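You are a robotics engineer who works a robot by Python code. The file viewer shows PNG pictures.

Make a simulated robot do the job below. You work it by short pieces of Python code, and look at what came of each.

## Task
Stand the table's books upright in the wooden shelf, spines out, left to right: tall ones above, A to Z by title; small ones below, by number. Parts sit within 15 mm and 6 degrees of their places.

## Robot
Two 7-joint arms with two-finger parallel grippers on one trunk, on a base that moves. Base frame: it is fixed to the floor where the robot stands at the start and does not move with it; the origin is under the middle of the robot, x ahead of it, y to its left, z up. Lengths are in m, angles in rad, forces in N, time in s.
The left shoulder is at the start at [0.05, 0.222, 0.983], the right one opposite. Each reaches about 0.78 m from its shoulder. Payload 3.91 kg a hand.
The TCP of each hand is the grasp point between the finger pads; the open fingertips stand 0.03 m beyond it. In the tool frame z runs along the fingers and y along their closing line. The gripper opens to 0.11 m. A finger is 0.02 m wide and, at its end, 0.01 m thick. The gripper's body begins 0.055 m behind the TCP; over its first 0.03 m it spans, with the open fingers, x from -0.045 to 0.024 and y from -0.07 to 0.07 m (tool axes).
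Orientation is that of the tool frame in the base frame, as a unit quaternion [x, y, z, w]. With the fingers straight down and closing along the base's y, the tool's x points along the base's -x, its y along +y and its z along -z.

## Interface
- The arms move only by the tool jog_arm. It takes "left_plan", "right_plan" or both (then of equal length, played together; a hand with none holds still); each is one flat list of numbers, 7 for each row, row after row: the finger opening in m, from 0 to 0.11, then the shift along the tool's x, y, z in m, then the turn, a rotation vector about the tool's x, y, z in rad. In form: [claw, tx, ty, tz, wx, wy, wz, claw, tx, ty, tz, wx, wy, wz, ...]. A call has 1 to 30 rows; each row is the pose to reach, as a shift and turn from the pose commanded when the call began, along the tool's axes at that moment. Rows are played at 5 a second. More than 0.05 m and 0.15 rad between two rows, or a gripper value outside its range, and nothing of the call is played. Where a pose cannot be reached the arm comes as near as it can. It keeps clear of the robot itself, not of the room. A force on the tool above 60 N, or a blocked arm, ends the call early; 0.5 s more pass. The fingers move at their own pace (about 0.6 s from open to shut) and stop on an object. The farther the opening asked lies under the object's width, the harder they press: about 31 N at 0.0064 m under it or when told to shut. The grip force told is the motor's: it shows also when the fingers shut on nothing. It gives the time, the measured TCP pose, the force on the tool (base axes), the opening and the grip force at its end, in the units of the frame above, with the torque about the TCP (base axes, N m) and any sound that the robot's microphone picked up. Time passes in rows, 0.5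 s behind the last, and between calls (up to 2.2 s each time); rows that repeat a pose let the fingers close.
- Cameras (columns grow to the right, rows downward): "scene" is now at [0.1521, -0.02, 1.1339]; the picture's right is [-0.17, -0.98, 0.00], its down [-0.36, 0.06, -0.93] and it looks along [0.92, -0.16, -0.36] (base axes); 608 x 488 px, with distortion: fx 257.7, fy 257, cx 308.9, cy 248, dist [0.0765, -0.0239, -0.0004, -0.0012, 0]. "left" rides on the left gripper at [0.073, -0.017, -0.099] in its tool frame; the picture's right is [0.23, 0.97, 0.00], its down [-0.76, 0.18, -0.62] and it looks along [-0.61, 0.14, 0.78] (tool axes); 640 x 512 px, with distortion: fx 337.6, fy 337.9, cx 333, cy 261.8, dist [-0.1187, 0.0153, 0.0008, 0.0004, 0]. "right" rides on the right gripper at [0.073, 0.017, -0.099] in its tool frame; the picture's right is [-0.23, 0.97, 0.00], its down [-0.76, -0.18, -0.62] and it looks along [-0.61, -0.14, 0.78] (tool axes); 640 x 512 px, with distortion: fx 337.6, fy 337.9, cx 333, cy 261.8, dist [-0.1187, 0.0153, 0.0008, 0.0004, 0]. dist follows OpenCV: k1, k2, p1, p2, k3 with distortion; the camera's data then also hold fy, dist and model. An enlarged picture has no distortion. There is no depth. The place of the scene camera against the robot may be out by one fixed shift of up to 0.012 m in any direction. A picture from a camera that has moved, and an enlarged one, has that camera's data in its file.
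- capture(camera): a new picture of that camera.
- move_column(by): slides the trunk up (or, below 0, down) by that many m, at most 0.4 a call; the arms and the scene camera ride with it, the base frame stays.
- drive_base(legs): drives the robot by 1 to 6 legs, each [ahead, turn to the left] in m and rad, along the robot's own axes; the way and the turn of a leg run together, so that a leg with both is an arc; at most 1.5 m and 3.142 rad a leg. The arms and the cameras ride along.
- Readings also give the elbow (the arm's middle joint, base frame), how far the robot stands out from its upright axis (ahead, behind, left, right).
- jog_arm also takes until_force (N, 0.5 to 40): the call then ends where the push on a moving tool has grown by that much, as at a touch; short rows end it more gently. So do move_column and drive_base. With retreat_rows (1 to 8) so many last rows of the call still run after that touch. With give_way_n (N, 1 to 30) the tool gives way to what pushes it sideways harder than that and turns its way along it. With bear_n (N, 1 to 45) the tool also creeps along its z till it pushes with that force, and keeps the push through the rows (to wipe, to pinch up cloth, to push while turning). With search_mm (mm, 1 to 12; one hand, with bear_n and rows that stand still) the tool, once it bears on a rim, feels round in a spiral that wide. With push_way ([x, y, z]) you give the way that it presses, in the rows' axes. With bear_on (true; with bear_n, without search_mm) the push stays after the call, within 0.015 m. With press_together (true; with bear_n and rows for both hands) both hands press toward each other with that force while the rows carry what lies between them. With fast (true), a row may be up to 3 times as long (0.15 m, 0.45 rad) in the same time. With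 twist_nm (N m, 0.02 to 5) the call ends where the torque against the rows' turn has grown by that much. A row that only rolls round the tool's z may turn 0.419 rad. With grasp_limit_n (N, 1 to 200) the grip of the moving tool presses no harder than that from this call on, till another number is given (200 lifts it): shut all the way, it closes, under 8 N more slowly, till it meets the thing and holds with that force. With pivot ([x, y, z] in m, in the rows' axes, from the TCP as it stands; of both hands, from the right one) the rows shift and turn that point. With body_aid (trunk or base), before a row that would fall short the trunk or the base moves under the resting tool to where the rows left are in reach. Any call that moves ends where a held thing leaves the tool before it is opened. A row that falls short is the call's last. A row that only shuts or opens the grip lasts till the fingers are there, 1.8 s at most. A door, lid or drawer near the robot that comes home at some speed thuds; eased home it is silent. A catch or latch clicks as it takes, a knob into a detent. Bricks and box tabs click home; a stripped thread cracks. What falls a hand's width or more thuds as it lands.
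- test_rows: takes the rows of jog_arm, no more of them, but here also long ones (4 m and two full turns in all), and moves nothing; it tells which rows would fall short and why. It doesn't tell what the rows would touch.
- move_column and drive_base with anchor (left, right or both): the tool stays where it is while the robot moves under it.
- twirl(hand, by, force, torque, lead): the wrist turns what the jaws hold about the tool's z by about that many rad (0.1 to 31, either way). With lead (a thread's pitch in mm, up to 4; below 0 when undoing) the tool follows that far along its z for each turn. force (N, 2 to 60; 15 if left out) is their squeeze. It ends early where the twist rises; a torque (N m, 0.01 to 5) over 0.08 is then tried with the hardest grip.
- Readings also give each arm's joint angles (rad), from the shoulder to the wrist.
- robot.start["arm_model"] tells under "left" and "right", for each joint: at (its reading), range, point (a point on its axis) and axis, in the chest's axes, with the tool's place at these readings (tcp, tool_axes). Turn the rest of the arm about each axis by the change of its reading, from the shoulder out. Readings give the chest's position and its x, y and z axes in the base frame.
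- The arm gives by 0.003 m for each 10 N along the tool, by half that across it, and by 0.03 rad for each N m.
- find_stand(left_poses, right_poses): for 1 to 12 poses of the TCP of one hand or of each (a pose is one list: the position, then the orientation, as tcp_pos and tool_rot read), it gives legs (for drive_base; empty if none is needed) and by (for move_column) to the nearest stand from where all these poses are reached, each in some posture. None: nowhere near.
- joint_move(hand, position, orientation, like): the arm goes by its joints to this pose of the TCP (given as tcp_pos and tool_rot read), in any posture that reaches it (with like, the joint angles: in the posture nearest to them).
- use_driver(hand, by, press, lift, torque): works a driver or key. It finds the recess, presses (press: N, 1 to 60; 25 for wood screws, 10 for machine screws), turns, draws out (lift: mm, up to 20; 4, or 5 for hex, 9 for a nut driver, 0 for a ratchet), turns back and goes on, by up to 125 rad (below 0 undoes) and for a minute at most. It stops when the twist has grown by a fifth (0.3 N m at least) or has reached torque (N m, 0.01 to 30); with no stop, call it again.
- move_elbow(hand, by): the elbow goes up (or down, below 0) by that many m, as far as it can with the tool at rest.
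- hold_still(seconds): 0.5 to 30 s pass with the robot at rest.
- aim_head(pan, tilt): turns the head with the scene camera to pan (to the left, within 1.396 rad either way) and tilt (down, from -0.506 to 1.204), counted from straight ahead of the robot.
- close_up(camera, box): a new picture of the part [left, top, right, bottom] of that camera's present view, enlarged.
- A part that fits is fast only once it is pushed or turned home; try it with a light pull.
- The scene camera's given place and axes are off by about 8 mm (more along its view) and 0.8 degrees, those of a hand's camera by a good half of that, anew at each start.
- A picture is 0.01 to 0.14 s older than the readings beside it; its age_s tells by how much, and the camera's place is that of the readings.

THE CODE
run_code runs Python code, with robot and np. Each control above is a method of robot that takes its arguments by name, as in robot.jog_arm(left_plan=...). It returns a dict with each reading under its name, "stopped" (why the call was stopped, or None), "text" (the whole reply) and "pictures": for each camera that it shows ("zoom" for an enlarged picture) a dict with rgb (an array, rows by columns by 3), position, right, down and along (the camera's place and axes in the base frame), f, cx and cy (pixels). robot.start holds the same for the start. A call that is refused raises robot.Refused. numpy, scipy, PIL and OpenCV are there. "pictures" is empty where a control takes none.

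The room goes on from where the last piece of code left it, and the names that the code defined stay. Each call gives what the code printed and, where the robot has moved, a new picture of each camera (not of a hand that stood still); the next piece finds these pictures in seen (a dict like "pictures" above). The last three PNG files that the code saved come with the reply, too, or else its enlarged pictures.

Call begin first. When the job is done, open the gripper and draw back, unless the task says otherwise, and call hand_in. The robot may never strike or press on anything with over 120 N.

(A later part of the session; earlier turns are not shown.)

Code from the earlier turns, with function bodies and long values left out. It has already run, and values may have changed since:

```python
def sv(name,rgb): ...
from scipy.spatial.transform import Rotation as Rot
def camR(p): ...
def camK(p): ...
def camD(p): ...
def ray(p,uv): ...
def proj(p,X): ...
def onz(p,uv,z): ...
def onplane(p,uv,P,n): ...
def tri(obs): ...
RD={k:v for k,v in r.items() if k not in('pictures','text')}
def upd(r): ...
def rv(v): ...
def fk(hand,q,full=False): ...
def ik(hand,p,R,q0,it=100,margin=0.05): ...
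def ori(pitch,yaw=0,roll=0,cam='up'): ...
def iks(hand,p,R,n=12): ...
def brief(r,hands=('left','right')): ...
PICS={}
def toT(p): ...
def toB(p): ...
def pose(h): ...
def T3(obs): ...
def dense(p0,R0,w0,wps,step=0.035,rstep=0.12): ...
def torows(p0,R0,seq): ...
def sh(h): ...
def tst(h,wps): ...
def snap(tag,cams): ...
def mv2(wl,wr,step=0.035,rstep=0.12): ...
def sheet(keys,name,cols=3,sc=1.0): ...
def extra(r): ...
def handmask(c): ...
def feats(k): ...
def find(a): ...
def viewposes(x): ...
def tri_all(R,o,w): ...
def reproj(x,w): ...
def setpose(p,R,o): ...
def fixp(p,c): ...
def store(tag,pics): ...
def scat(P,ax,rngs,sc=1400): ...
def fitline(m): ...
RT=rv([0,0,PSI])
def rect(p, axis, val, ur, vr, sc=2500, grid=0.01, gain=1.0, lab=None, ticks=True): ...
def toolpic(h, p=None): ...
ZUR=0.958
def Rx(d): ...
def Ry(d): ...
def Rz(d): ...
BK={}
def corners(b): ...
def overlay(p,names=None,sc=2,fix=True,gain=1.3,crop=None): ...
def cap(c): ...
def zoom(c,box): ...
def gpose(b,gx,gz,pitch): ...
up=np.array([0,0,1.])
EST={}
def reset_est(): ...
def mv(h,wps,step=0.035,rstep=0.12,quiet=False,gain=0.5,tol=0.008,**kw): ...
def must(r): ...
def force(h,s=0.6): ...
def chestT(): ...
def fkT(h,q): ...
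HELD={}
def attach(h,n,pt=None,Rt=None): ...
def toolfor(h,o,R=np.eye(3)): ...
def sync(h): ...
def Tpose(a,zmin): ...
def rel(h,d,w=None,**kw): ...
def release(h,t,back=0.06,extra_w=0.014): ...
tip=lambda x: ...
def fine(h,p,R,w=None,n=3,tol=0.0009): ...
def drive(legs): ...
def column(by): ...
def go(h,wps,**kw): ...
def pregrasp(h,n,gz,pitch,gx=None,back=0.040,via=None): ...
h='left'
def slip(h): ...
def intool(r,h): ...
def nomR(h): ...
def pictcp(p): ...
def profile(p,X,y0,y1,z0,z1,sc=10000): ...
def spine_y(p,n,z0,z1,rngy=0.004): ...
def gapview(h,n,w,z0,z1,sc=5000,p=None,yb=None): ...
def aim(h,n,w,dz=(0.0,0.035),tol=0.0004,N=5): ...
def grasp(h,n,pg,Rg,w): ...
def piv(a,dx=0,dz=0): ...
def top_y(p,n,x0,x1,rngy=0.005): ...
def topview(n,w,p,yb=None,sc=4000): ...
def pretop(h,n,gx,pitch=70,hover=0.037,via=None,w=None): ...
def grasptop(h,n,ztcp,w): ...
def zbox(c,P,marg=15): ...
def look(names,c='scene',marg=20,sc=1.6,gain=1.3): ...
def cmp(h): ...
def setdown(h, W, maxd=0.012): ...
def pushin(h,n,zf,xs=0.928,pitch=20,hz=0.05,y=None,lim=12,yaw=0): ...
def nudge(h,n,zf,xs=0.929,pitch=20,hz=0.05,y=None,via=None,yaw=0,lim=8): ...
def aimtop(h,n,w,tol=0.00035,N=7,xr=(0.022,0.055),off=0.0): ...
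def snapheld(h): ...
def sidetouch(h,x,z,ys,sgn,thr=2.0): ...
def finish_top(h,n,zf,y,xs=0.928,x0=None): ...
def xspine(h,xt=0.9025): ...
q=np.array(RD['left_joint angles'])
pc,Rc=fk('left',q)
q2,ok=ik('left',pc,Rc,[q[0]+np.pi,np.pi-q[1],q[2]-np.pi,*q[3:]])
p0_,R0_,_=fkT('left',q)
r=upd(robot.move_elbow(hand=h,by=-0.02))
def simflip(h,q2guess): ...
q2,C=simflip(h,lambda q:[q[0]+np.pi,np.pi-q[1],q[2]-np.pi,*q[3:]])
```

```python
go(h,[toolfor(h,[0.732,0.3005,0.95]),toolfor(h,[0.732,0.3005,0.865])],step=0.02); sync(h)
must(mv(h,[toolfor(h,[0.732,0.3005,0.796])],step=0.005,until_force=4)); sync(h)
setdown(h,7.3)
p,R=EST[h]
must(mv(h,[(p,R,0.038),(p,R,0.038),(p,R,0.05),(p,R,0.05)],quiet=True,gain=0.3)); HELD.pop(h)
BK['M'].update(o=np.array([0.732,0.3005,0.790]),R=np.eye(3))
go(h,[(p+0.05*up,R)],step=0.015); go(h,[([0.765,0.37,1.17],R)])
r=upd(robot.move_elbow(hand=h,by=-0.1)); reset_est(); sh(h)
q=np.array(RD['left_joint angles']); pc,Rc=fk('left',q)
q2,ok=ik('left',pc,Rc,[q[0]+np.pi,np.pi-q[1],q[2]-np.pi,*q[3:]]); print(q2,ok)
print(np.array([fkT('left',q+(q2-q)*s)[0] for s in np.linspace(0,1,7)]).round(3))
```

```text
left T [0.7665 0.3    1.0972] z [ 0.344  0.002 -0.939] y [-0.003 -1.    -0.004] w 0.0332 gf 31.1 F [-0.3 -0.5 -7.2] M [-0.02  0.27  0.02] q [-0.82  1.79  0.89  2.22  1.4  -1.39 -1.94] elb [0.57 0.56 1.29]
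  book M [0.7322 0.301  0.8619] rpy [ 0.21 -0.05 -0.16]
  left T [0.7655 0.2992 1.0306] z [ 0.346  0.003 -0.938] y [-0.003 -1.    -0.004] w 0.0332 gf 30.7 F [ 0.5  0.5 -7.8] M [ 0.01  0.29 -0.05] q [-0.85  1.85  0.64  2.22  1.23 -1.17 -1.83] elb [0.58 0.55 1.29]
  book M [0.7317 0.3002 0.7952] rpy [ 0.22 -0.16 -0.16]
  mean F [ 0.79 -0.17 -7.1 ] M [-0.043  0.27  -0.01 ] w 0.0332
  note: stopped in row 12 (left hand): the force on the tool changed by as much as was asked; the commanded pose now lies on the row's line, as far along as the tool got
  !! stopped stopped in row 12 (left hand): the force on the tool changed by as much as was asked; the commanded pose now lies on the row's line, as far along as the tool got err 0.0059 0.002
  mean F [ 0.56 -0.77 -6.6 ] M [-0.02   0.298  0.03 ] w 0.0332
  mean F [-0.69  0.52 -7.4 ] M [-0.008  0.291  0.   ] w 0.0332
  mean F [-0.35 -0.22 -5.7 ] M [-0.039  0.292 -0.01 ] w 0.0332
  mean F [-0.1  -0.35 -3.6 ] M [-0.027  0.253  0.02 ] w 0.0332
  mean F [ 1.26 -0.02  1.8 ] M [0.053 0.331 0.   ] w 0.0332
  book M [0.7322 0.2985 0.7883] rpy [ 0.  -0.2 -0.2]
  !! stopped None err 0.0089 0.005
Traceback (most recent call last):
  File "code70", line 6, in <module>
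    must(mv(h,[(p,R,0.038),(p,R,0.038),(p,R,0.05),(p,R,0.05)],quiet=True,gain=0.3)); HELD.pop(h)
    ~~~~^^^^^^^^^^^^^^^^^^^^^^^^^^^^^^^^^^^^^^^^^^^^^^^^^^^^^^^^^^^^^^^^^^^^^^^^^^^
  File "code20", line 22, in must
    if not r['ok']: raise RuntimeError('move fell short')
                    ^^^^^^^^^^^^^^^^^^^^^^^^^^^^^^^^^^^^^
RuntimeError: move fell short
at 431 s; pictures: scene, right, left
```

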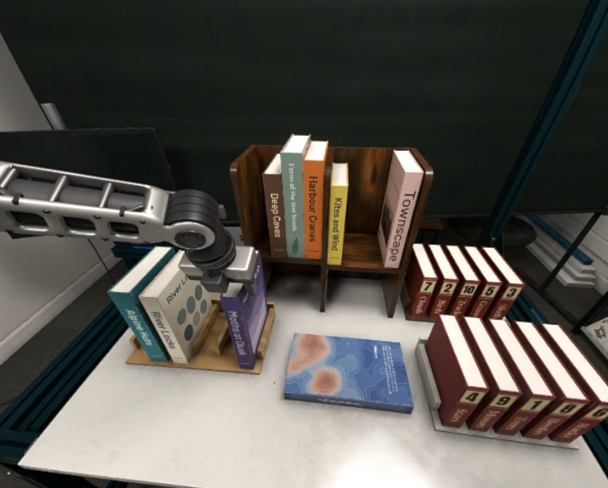

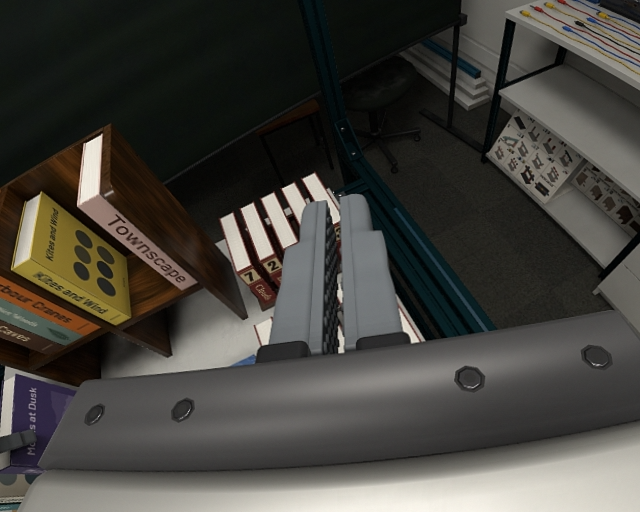

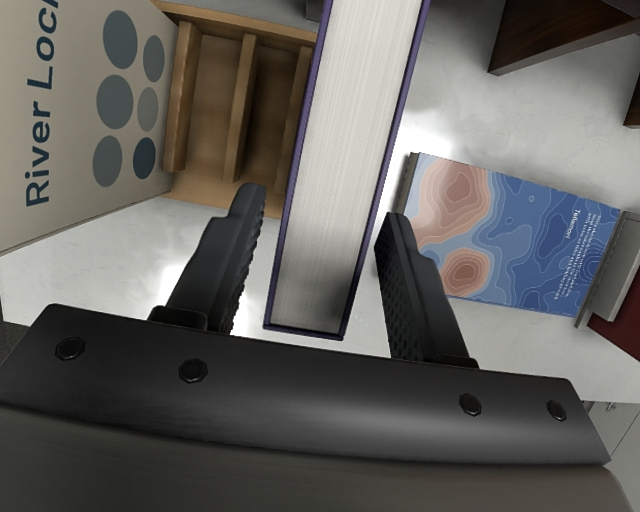

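```python
print('cmd est',p,'now',pose(h)[0],RD['chest position']); sh(h); HELD.pop(h,None)
BK['M'].update(o=np.array([0.732,0.3005,0.790]),R=np.eye(3))
p,R=EST[h]
go(h,[(p+0.05*up,R)],step=0.015); go(h,[([0.765,0.37,1.17],R)])
r=upd(robot.move_elbow(hand=h,by=-0.1)); reset_est(); sh(h)
q=np.array(RD['left_joint angles']); pc,Rc=fk('left',q)
q2,ok=ik('left',pc,Rc,[q[0]+np.pi,np.pi-q[1],q[2]-np.pi,*q[3:]]); print(q2,ok)
print(np.array([fkT('left',q+(q2-q)*s)[0] for s in np.linspace(0,1,7)]).round(3))
```

```text
cmd est [0.7675 0.2996 1.0198] now [0.7665 0.3001 1.0286] [0.3057, 0.029, 1.2436]
  left T [0.7665 0.3001 1.0286] z [ 0.349 -0.002 -0.937] y [-0.002 -1.     0.002] w 0.0499 gf 0.1 F [ 0.1  0.3 -0.7] M [-0.02 -0.02  0.04] q [-0.86  1.85  0.63  2.22  1.21 -1.16 -1.82] elb [0.58 0.55 1.29]
  left T [0.7673 0.3005 1.0718] z [ 0.351 -0.    -0.937] y [-0.002 -1.    -0.   ] w 0.0499 gf 0.1 F [ 0.3 -0.2 -0.3] M [-0.02 -0.01  0.03] q [-0.73  1.83  0.67  2.23  1.33 -1.26 -1.9 ] elb [0.57 0.55 1.3 ]
  left T [0.7658 0.3697 1.1663] z [ 0.349 -0.005 -0.937] y [-0.004 -1.     0.004] w 0.0499 gf 0.1 F [ 0.2 -0.2 -0.3] M [ 0.01 -0.02 -0.03] q [-0.41  1.58  0.79  2.15  1.5  -1.66 -2.24] elb [0.53 0.58 1.25]
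  left T [0.7655 0.3695 1.1661] z [ 0.351 -0.002 -0.937] y [-0.002 -1.     0.002] w 0.0499 gf 0.2 F [ 0.7  0.1 -0.5] M [0.02 0.02 0.  ] q [-0.41  1.58  0.79  2.15  1.5  -1.66 -2.24] elb [0.53 0.58 1.25]
[ 2.7276  1.5636 -2.3526  2.149   1.497  -1.663  -2.239 ] True
[[0.764 0.37  1.166]
 [0.764 0.371 1.166]
 [0.764 0.371 1.165]
 [0.764 0.37  1.165]
 [0.764 0.37  1.165]
 [0.764 0.369 1.165]
 [0.764 0.37  1.166]]
at 435 s; pictures: scene, left
```

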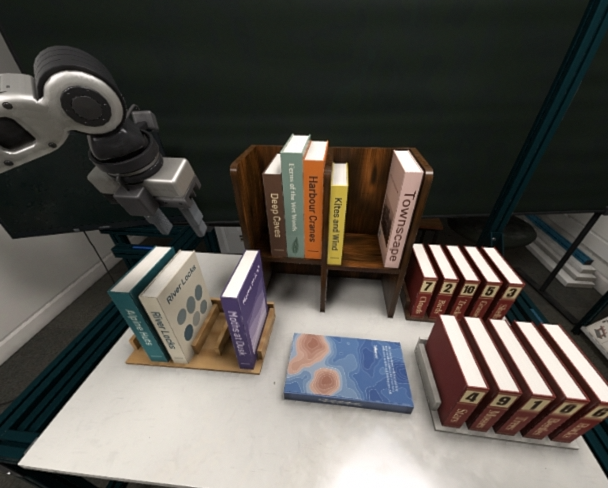

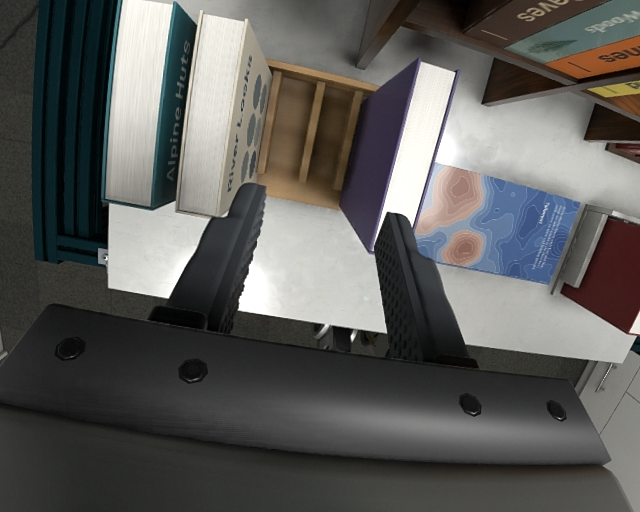

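```python
like=[1.95,1.56,q[0]+q[2]-1.95,*q[3:]]
r=upd(robot.joint_move(hand=h,position=RD[h+'_tcp_pos'],orientation=RD[h+'_tool_rot'],like=[float(v) for v in like])); extra(r); reset_est(); sh(h); print(RD['chest position'])
pt,w,dy=pretop(h,'M',0.035,w=0.044); sh(h)
```

```text
left T [0.7652 0.369  1.1718] z [ 0.351 -0.006 -0.936] y [-0.    -1.     0.006] w 0.0499 gf 0.0 F [0.1 0.  0.1] M [-0.02  0.   -0.01] q [-0.4   1.58  0.79  2.14  1.51 -1.67 -2.24] elb [0.53 0.59 1.26]
[0.3057, 0.029, 1.2436]
  aim M dy -0.0009 pages 0.0272 y 0.2993
  aim M dy -0.0012 pages 0.0272 y 0.2992
  aim M dy -0.0001 pages 0.0272 y 0.2986
  left T [0.7668 0.2986 1.0641] z [ 0.343  0.001 -0.939] y [ 0.001 -1.    -0.001] w 0.044 gf 0.1 F [ 0.2  0.1 -0.6] M [-0.01 -0.01  0.  ] q [-0.7   1.86  0.59  2.22  1.33 -1.22 -1.87] elb [0.57 0.55 1.31]
at 444 s; pictures: scene, left, a.png
```

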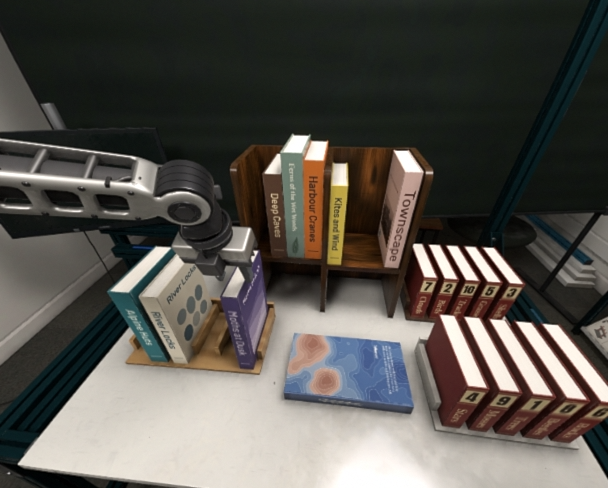

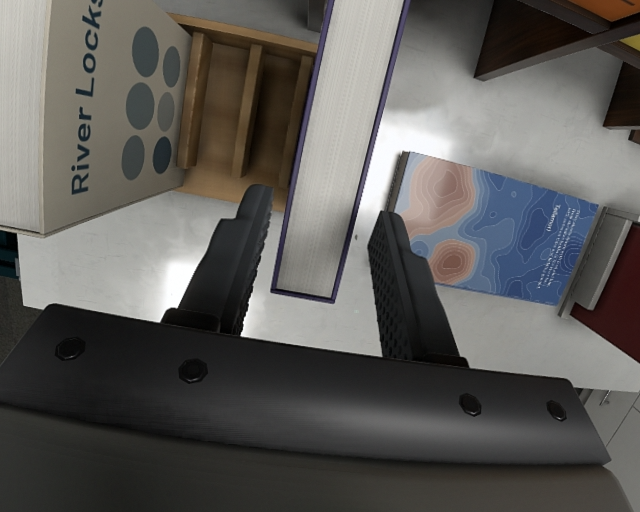

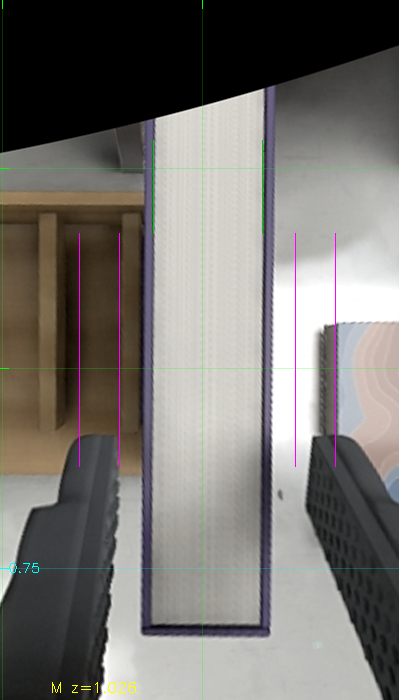

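```python
go(h,[([0.765,0.30,1.12],ori(70)),([0.75,0.37,1.19],ori(70))])
def jmove(h,p,R,like):
    r=upd(robot.joint_move(hand=h,position=[float(v) for v in toB(p)],orientation=[float(v) for v in Rot.from_matrix(RT@R).as_quat()],like=[float(v) for v in like])); extra(r); reset_est(); print(r['stopped']); sh(h); return r
def ikT(h,p,R,q0):
    c,Rc=chestT(); return ik(h,Rc.T@(np.array(p)-c),Rc.T@R,q0)
q=np.array(RD['left_joint angles']); pt_=[0.76,0.29,1.19]
q2,ok=ikT(h,pt_,ori(70),[2.0,1.3,-1.6,2.1,1.55,-1.7,-2.0]); print(q2,ok)
print(np.array([fkT('left',q+(q2-q)*s)[0] for s in np.linspace(0,1,7)]).round(3))
jmove(h,pt_,ori(70),q2)
```

```text
left T [0.7491 0.3704 1.1905] z [ 0.343 -0.002 -0.939] y [-0.004 -1.     0.001] w 0.044 gf 0.1 F [-0.4  0.1  0.4] M [-0.01  0.01  0.01] q [-0.3   1.58  0.78  2.16  1.56 -1.76 -2.22] elb [0.52 0.58 1.26]
[ 2.0114  1.2984 -1.5915  2.1439  1.5642 -1.7147 -1.9724] True
[[0.748 0.372 1.191]
 [0.748 0.368 1.18 ]
 [0.75  0.353 1.172]
 [0.752 0.331 1.168]
 [0.755 0.308 1.171]
 [0.757 0.292 1.178]
 [0.76  0.29  1.19 ]]
None
  left T [0.7595 0.2903 1.196 ] z [ 0.345 -0.001 -0.939] y [-0.003 -1.     0.   ] w 0.044 gf 0.1 F [ 0.  -0.8  0.6] M [-0.    0.01  0.01] q [ 2.03  1.3  -1.6   2.14  1.57 -1.72 -1.98] elb [0.59 0.55 1.29]
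at 451 s; pictures: scene, left
```

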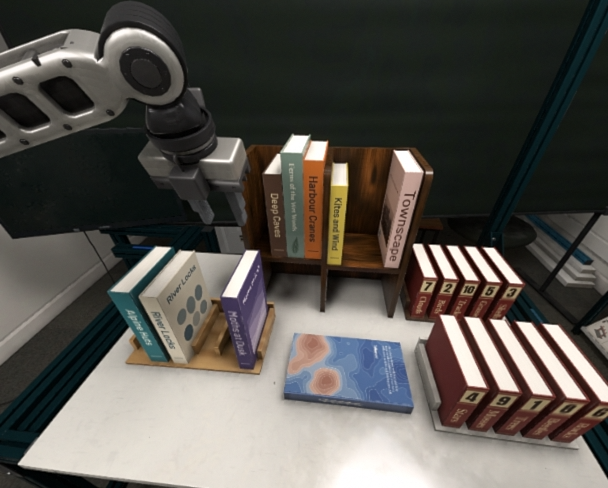

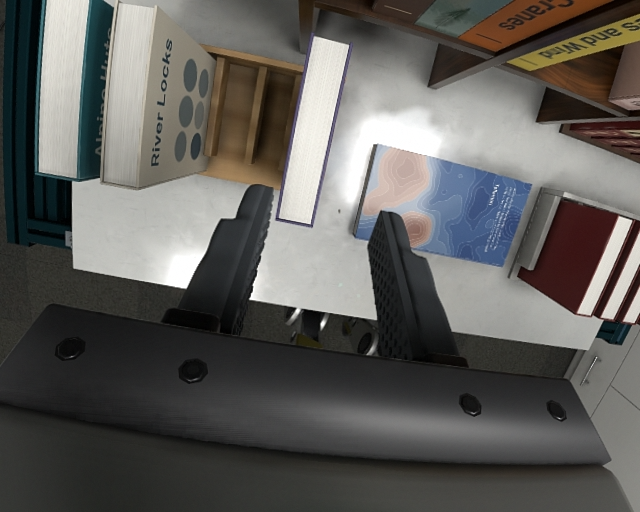

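```python
column(-0.015)
BK['M']['o']=np.array([0.733,0.299,0.790])
pt,w,dy=pretop(h,'M',0.035,w=0.044)
grasptop(h,'M',1.019,w); snapheld(h)
must(rel(h,[0,0,0.012],step=0.004)); force(h); sync(h)
go(h,[toolfor(h,[0.733,0.299,0.88]),toolfor(h,[0.74,0.27,0.97]),toolfor(h,[0.755,0.066,0.972])],step=0.025); sync(h)
go(h,[toolfor(h,[0.762,0.067,0.967])],quiet=True); sync(h); print(RD['chest position'])
sv('a.png',look(['M','K']))
```

```text
column None [0.3061, 0.0275, 1.2297]
  aim M dy 0.0002 pages 0.0274 y 0.2991
  left T [0.7679 0.3005 1.0211] z [ 0.341 -0.002 -0.94 ] y [-0.002 -1.     0.001] w 0.0328 gf 31.2 F [-0.  -0.9 -0.1] M [ 0.07 -0.03 -0.03] q [ 1.68  1.39 -1.8   2.21  1.18 -1.33 -1.91] elb [0.57 0.56 1.23]
  left T [0.7676 0.2991 1.033 ] z [ 0.335 -0.001 -0.942] y [-0.001 -1.     0.   ] w 0.0328 gf 30.7 F [ 0.6  0.4 -6.5] M [ 0.    0.28 -0.01] q [ 1.7   1.39 -1.77  2.21  1.23 -1.37 -1.93] elb [0.57 0.56 1.23]
  mean F [-0.89 -0.17 -7.1 ] M [-0.02   0.298  0.01 ] w 0.0328
  book M [0.7317 0.2995 0.803 ] rpy [ 0.01  0.42 -0.18]
  left T [0.7901 0.0668 1.2012] z [ 0.341 -0.    -0.94 ] y [-0.003 -1.    -0.001] w 0.0328 gf 30.8 F [ 0.9 -0.5 -7.3] M [0.04 0.3  0.01] q [ 1.97  0.52 -1.6   1.65  1.58 -1.68 -1.69] elb [0.68 0.35 1.33]
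  book M [0.7552 0.0671 0.9714] rpy [ 0.06  0.06 -0.19]
  book M [0.7608 0.0683 0.9666] rpy [ 0.17  0.08 -0.17]
[0.3057, 0.0285, 1.2298]
at 464 s; pictures: scene, right, left, a.png
```

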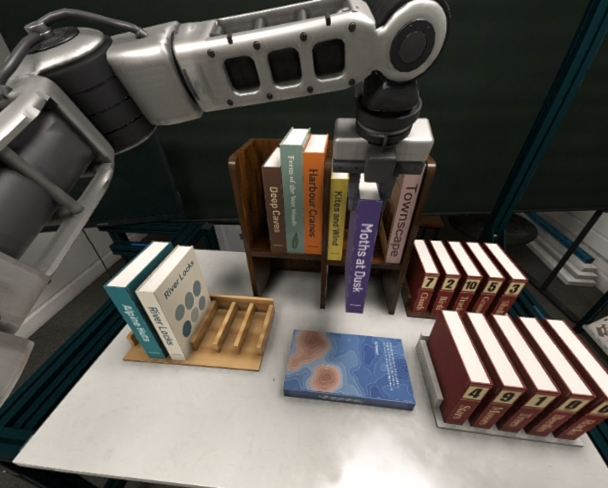

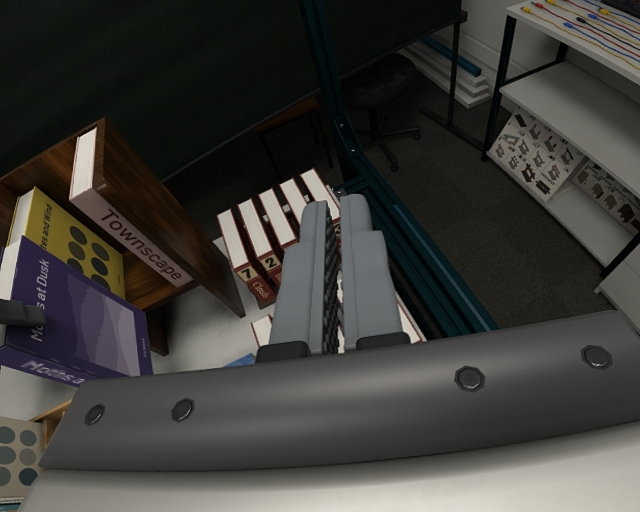

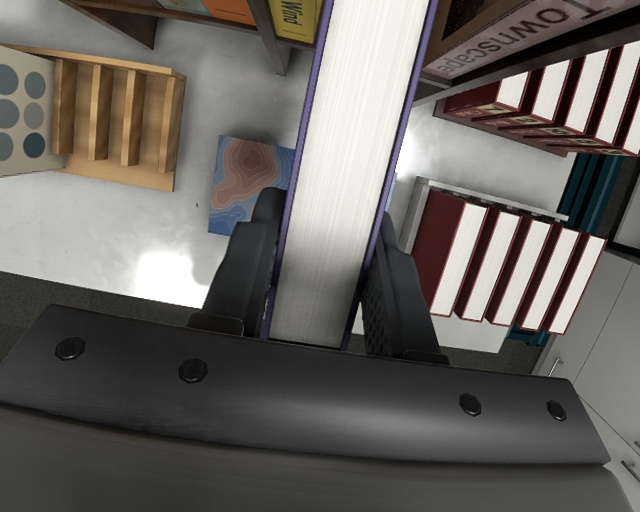

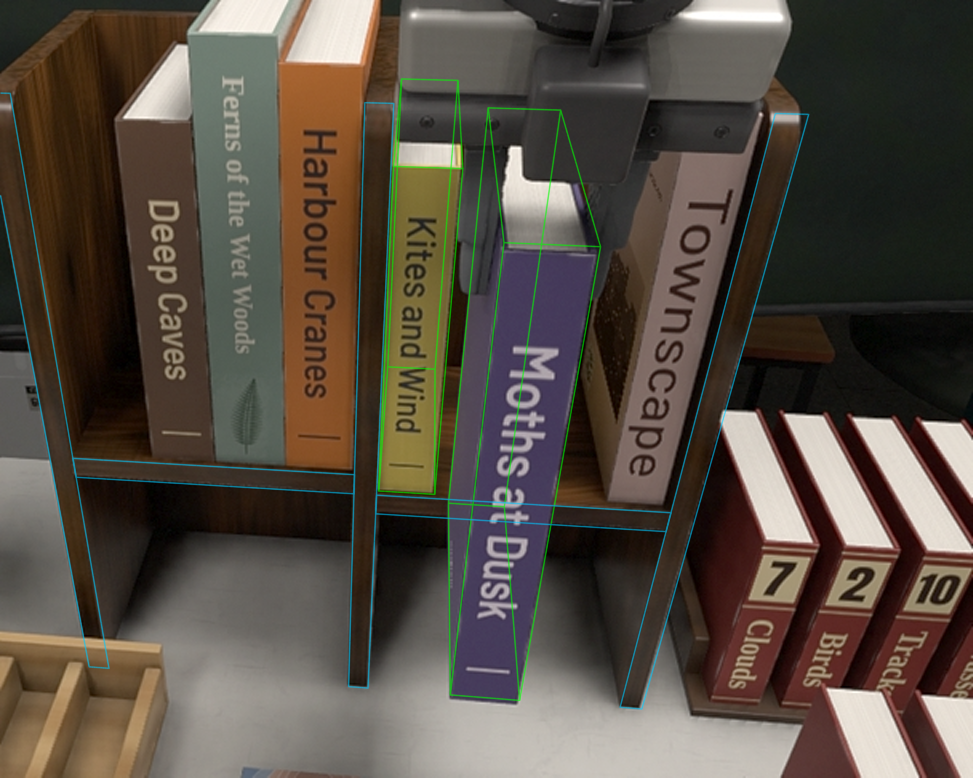

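```python
xs_=xspine(h,0.904); print(xs_)
wps=[toolfor(h,[0.80,0.068,0.967]),toolfor(h,[xs_,0.069,0.966])]
t=tst(h,wps); print(t); assert 'every row' in t
must(mv(h,wps,step=0.008,until_force=5)); sync(h)
y=sidetouch(h,xs_,0.965,[0.073,0.0745,0.0755,0.0765,0.0775],+1); print(y)
setdown(h,7.3)
finish_top(h,'M',ZUR,y,x0=xs_-0.002)
p=cap(h); sv('b.png',rect(p,'X',0.928,(0.15,-0.07),(1.10,0.93),sc=4000,gain=1.6))
```

```text
0.8692731955318517
every row is in reach
  left T [0.9038 0.0689 1.1967] z [ 0.345  0.    -0.939] y [ 0.007 -1.     0.002] w 0.0328 gf 30.4 F [ 0.7  0.3 -6.7] M [0.05 0.29 0.  ] q [ 1.92  0.4  -1.66  1.13  1.53 -1.58 -2.08] elb [0.69 0.31 1.32]
  book M [0.8698 0.0682 0.9668] rpy [-0.12 -0.17  0.38]
  mean F [-0.09  0.29 -7.  ] M [ 0.041  0.338 -0.01 ] w 0.0328
  mean F [-1.18 -0.58 -7.3 ] M [ 0.017  0.278 -0.05 ] w 0.0328
  mean F [ 0.57 -0.14 -7.7 ] M [-0.008  0.291 -0.03 ] w 0.0328
   y cmd 0.0730 dFy 0.01 dM [-0.04 -0.02  0.  ]
  mean F [ 0.07  0.44 -7.3 ] M [ 0.001  0.262 -0.01 ] w 0.0328
   y cmd 0.0745 dFy 0.59 dM [-0.03 -0.05  0.02]
  mean F [ 1.2  -0.15 -7.8 ] M [-0.008  0.291 -0.05 ] w 0.0328
   y cmd 0.0755 dFy -0.00 dM [-0.04 -0.02 -0.02]
  mean F [ 0.04 -1.14 -6.2 ] M [-0.024  0.276 -0.02 ] w 0.0328
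   y cmd 0.0765 dFy -0.99 dM [-0.05 -0.03  0.01]
  mean F [ 0.78 -2.16 -8.2 ] M [-0.059  0.222 -0.06 ] w 0.0328
   y cmd 0.0775 dFy -2.02 dM [-0.09 -0.09 -0.03]
0.0765
  mean F [-0.91  0.24 -7.4 ] M [-0.015  0.247 -0.01 ] w 0.0328
  note: stopped in row 8 (left hand): the force on the tool changed by as much as was asked; the commanded pose now lies on the row's line, as far along as the tool got
  !! stopped stopped in row 8 (left hand): the force on the tool changed by as much as was asked; the commanded pose now lies on the row's line, as far along as the tool got err 0.0092 0.003
  mean F [-0.08  0.92 -5.3 ] M [0.043 0.297 0.01 ] w 0.0328
  mean F [-0.23 -0.28 -2.4 ] M [-0.008  0.291 -0.04 ] w 0.0328
  mean F [ 0.18 -0.57 -0.3 ] M [0.014 0.256 0.   ] w 0.0328
  book M [0.8708 0.0773 0.9617] rpy [-0.13 -0.31 -0.1 ]
  book M [0.8708 0.0773 0.9617] rpy [-0.13 -0.31 -0.1 ]
  left T [0.8194 0.0763 1.1891] z [ 0.34  -0.004 -0.941] y [-0.002 -1.     0.003] w 0.0468 gf 0.1 F [-0.4 -0.   0.1] M [0.02 0.02 0.03] q [ 1.95  0.55 -1.64  1.57  1.56 -1.63 -1.78] elb [0.69 0.35 1.32]
  left T [0.8964 0.0758 1.013 ] z [ 0.883  0.001 -0.47 ] y [-0.001 -1.    -0.006] w 0.0038 gf 0.0 F [-2.1  0.4  2. ] M [-0.    0.01  0.  ] q [ 1.65  0.47 -2.1   1.7   0.44 -1.33 -1.14] elb [0.7  0.33 1.24]
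  spine now [0.9265 0.0765 0.958 ]
at 498 s; pictures: scene, left, a.png, b.png
```

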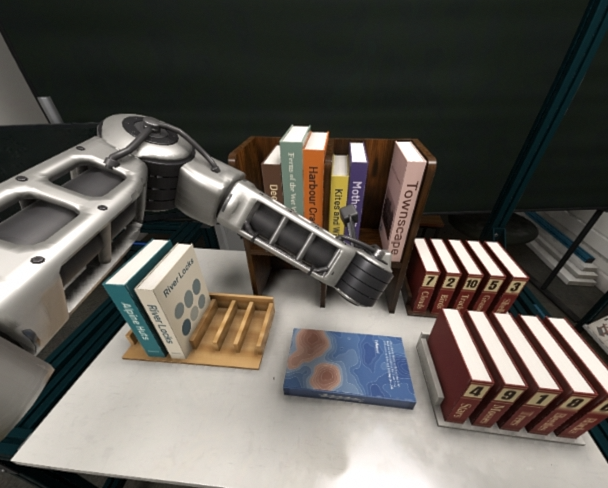

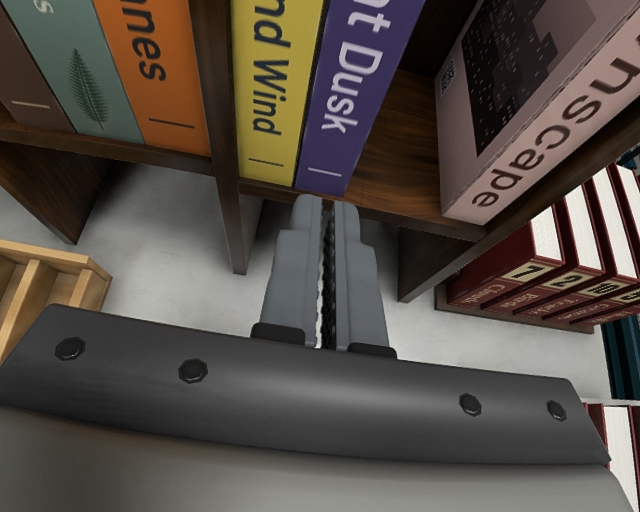

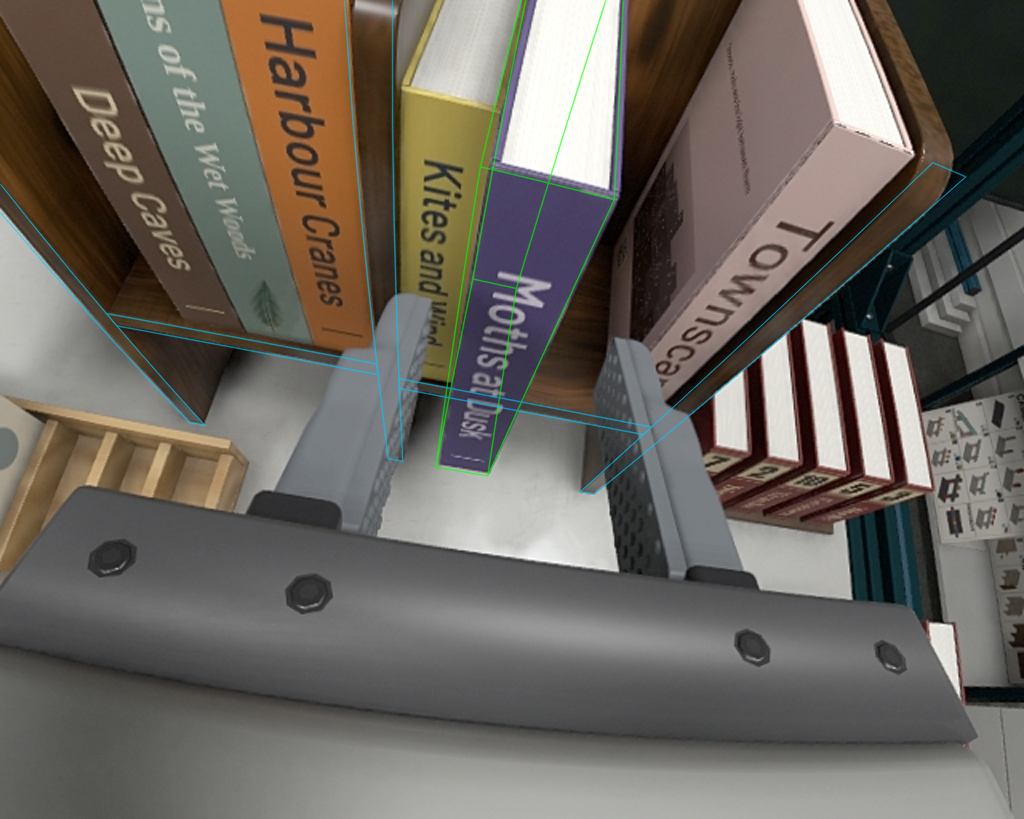

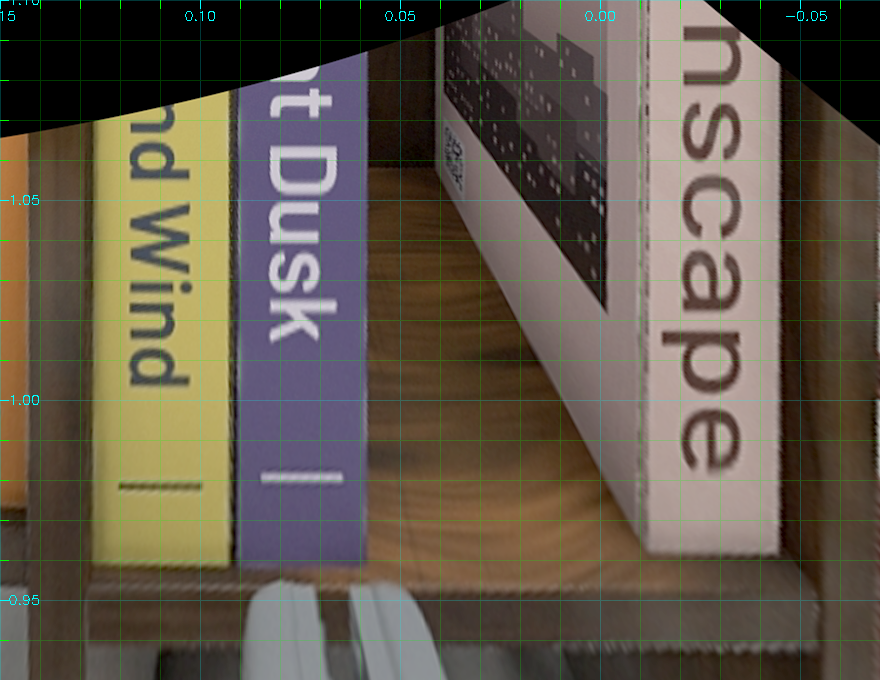

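```python
BK['M']['o'][1]=0.0748
BK['A']['d']=(0.148,0.0415,0.231)
pt,w,dy=pretop(h,'A',0.035,w=0.046,via=[([0.81,0.10,1.13],ori(35)),([0.78,0.33,1.14],ori(70),0.046),([0.77,0.50,1.12],ori(70))]); sh(h)
```

```text
aim A dy 0.0014 pages 0.0361 y 0.5080
  aim A dy 0.0003 pages 0.0363 y 0.5086
  left T [0.7675 0.509  1.0586] z [ 0.343  0.003 -0.94 ] y [ 0.003 -1.    -0.002] w 0.0454 gf 0.1 F [0.1 1.  0.9] M [-0.01  0.03  0.04] q [ 2.14  1.93 -1.93  1.97  1.32 -1.49 -2.74] elb [0.44 0.6  1.17]
at 503 s; pictures: scene, left, a.png
```

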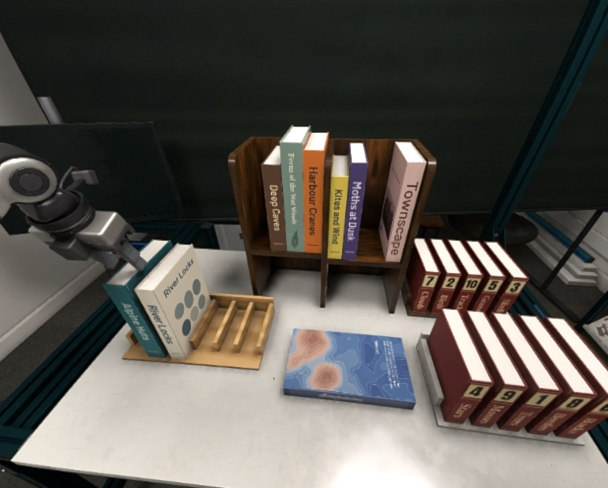

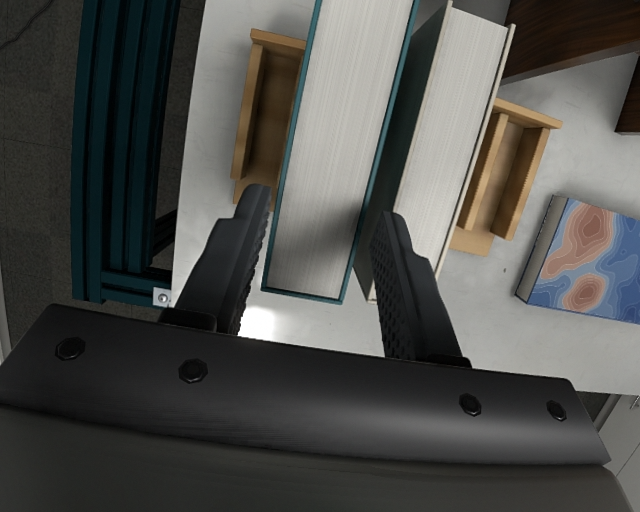

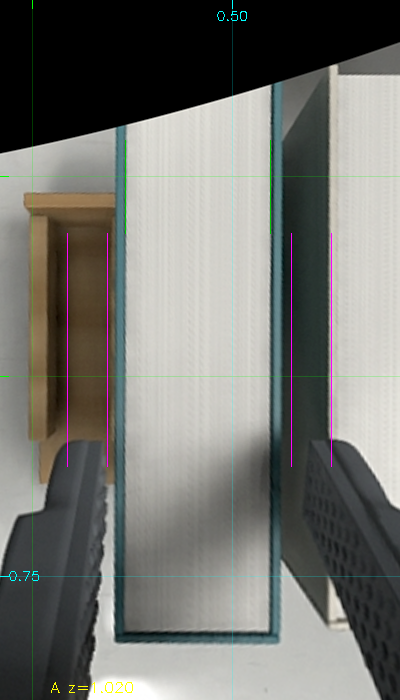

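```python
grasptop(h,'A',1.0168,w); snapheld(h)
must(rel(h,[0,0,0.012],step=0.004)); force(h); sync(h)
must(rel(h,[0,0,0.03],step=0.008)); force(h); sync(h)
sv('b.png',np.hstack([PICS['g0l']['rgb'],cap(h)['rgb']]))
go(h,[toolfor(h,[0.734,0.509,1.033])],step=0.025)
go(h,[toolfor(h,[0.742,0.36,1.033]),toolfor(h,[0.755,0.294,0.985])],step=0.025); sync(h)
go(h,[toolfor(h,[0.762,0.294,0.982])],quiet=True); sync(h); print(RD['chest position'])
sv('a.png',look(['A','D'])); sv('c.png',np.hstack([PICS['g0l']['rgb'],cap(h)['rgb']]))
```

```text
left T [0.7675 0.5093 1.0177] z [ 0.342  0.001 -0.94 ] y [ 0.003 -1.    -0.   ] w 0.042 gf 31.4 F [-0.2  0.7 -0.1] M [-0.01 -0.    0.  ] q [ 2.08  1.95 -2.02  1.96  1.28 -1.35 -2.73] elb [0.43 0.6  1.17]
  left T [0.7682 0.51   1.0287] z [ 0.331  0.004 -0.944] y [ 0.006 -1.    -0.002] w 0.042 gf 31.3 F [-0.4 -0.7 -8.3] M [-0.01  0.33  0.03] q [ 2.12  1.94 -2.01  1.96  1.29 -1.4  -2.74] elb [0.43 0.6  1.17]
  mean F [-0.11 -0.66 -8.9 ] M [-0.004  0.345 -0.01 ] w 0.042
  book A [0.7327 0.5108 0.8018] rpy [0.21 0.36 0.09]
  left T [0.7677 0.511  1.0594] z [ 0.336  0.004 -0.942] y [ 0.002 -1.    -0.004] w 0.042 gf 30.9 F [-0.7  0.4 -8. ] M [-0.04  0.35  0.04] q [ 2.12  1.93 -1.91  1.97  1.33 -1.49 -2.74] elb [0.44 0.6  1.18]
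  mean F [ 0.69 -0.52 -9.8 ] M [0.035 0.357 0.02 ] w 0.042
  book A [0.7318 0.5111 0.8323] rpy [0.21 0.36 0.09]
  left T [0.7676 0.5093 1.2611] z [ 0.345 -0.005 -0.938] y [-0.004 -1.     0.004] w 0.042 gf 30.7 F [-0.2 -1.6 -8.3] M [-0.    0.34 -0.02] q [ 0.66  2.01 -0.28  1.71  1.88 -1.58 -2.81] elb [0.44 0.58 1.33]
  left T [0.7901 0.2951 1.2123] z [ 0.341 -0.004 -0.94 ] y [-0.004 -1.     0.003] w 0.042 gf 30.8 F [ 0.7 -0.3 -8.9] M [ 0.02  0.38 -0.01] q [-0.14  2.28  0.32  1.96  1.99 -1.2  -2.21] elb [0.53 0.5  1.42]
  book A [0.7556 0.2946 0.9852] rpy [-0.16  0.05 -0.23]
  book A [0.7617 0.295  0.9807] rpy [-0.05  0.07 -0.21]
[0.3057, 0.0275, 1.2257]
at 518 s; pictures: scene, left, b.png, a.png, c.png
```

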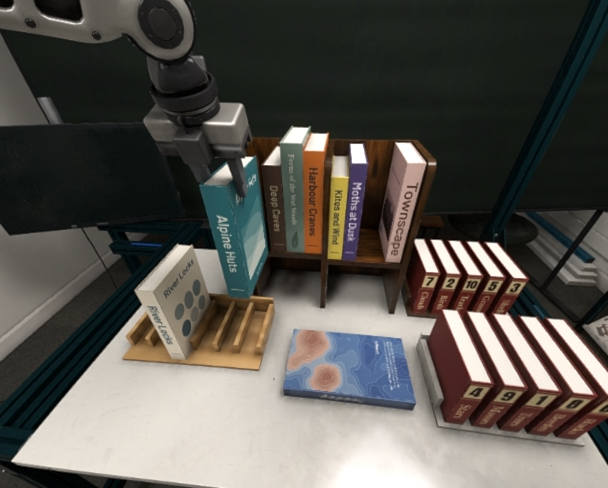

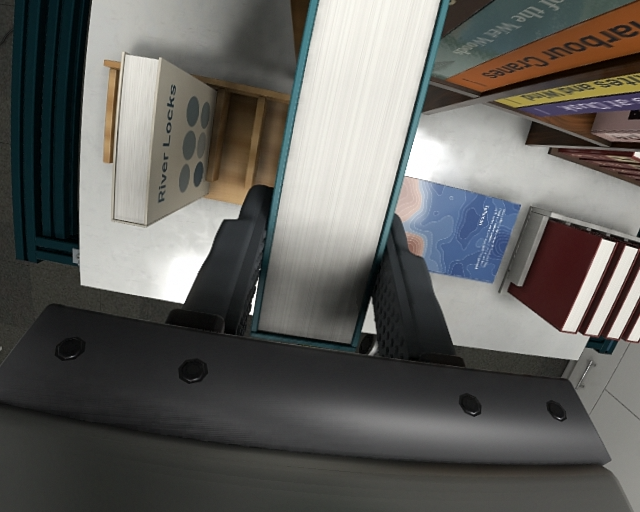

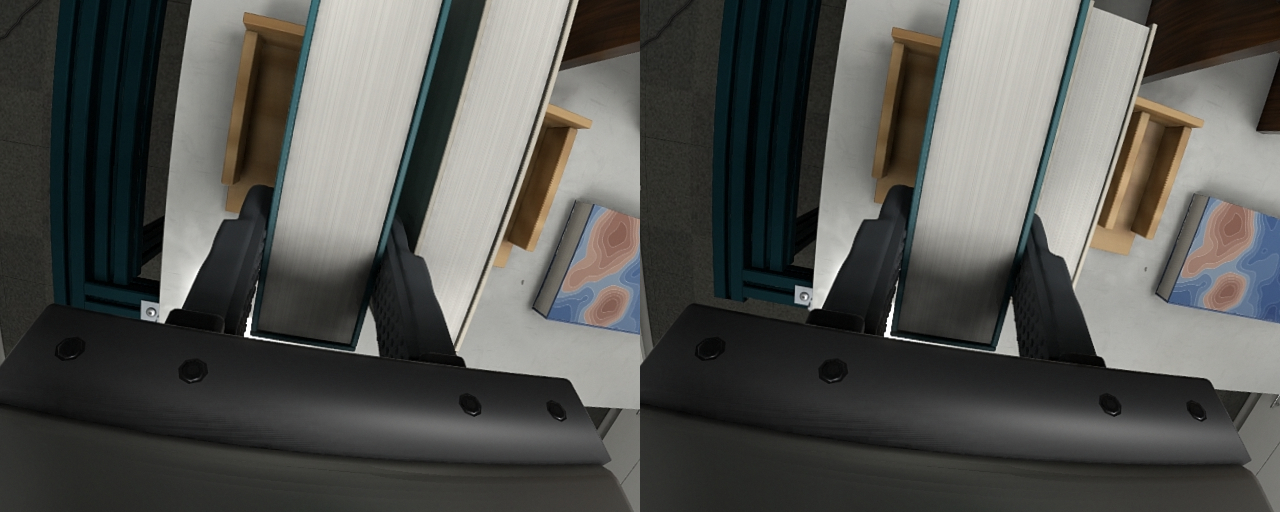

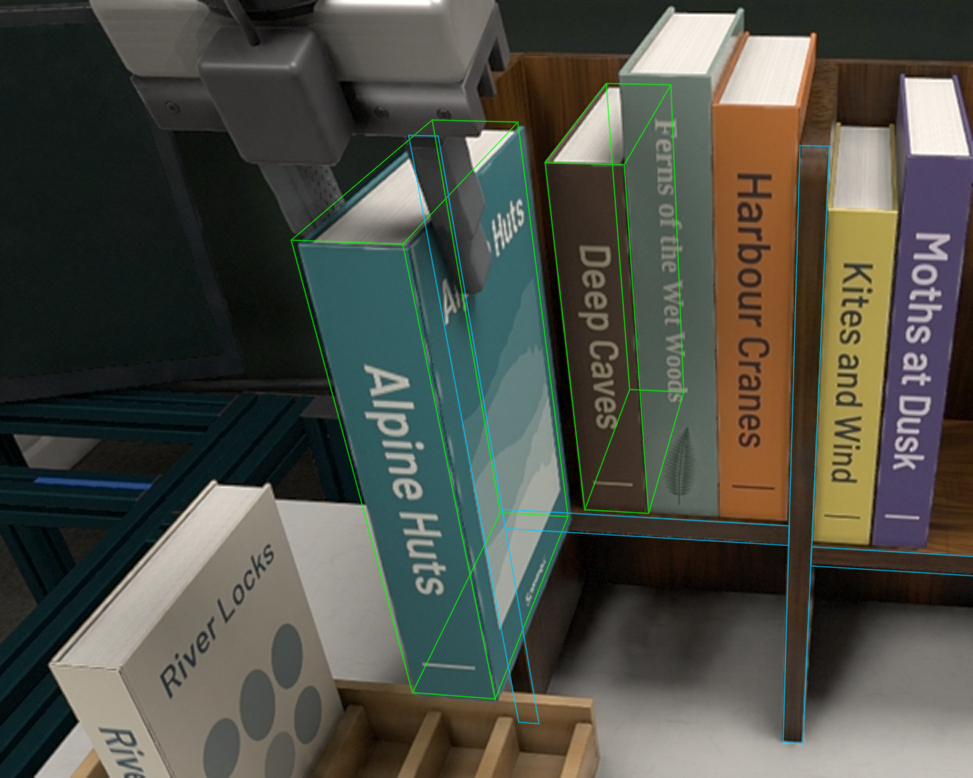

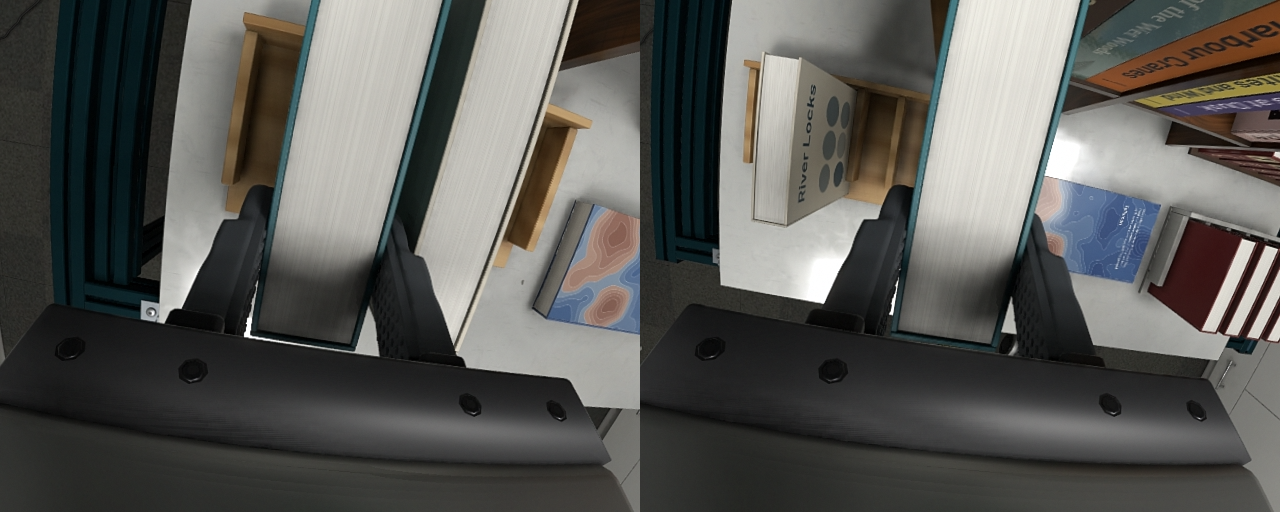

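```python
xs_=xspine(h,0.9025); print(xs_)
wps=[toolfor(h,[0.79,0.2938,0.982]),toolfor(h,[xs_,0.2938,0.981])]
t=tst(h,wps+[([0.815,0.294,1.2],None),([0.81,0.294,1.19],ori(28)),([0.83,0.294,1.03],None),([0.90,0.294,1.03],None)]); print(t)
t=tst(h,wps); assert 'every row' in t
must(mv(h,wps[:1],step=0.004,until_force=3.5)); sync(h)
must(mv(h,wps[1:],step=0.006,until_force=4)); sync(h)
setdown(h,9.0)
sv('a.png',look(['A','D']))
```

```text
0.8682495570766946
every row is in reach
  left T [0.8247 0.2933 1.21  ] z [ 0.348  0.002 -0.937] y [ 0.005 -1.    -0.001] w 0.042 gf 31.5 F [ 0.2 -0.4 -8.5] M [-0.04  0.35 -0.03] q [-0.26  2.32  0.37  1.84  2.   -1.18 -2.26] elb [0.55 0.49 1.42]
  book A [0.7919 0.2933 0.9826] rpy [ 0.05 -0.37  0.27]
  left T [0.9012 0.2928 1.2078] z [ 0.344  0.002 -0.939] y [ 0.005 -1.    -0.   ] w 0.042 gf 31.1 F [-0.1 -0.1 -9.3] M [-0.01  0.34 -0.03] q [-0.56  2.35  0.55  1.49  2.   -1.21 -2.42] elb [0.6  0.46 1.4 ]
  book A [0.8674 0.2926 0.9806] rpy [ 0.01 -0.13  0.28]
  mean F [-0.12  0.38 -8.9 ] M [ 0.     0.367 -0.01 ] w 0.042
  note: stopped in row 12 (left hand): the force on the tool changed by as much as was asked; the commanded pose now lies on the row's line, as far along as the tool got
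  !! stopped stopped in row 12 (left hand): the force on the tool changed by as much as was asked; the commanded pose now lies on the row's line, as far along as the tool got err 0.0067 0.006
  mean F [-1.23 -1.75 -6.6 ] M [ 0.017  0.246 -0.03 ] w 0.042
  mean F [-1.75 -0.76 -4.9 ] M [-0.069  0.219 -0.02 ] w 0.042
  mean F [-1.93 -0.19 -3.9 ] M [-0.003  0.209 -0.05 ] w 0.042
  mean F [-1.2  -0.17 -0.1 ] M [-0.015  0.247 -0.04 ] w 0.042
  book A [0.8679 0.2927 0.9751] rpy [ 0.07 -0.48  0.28]
at 530 s; pictures: scene, left, a.png
```

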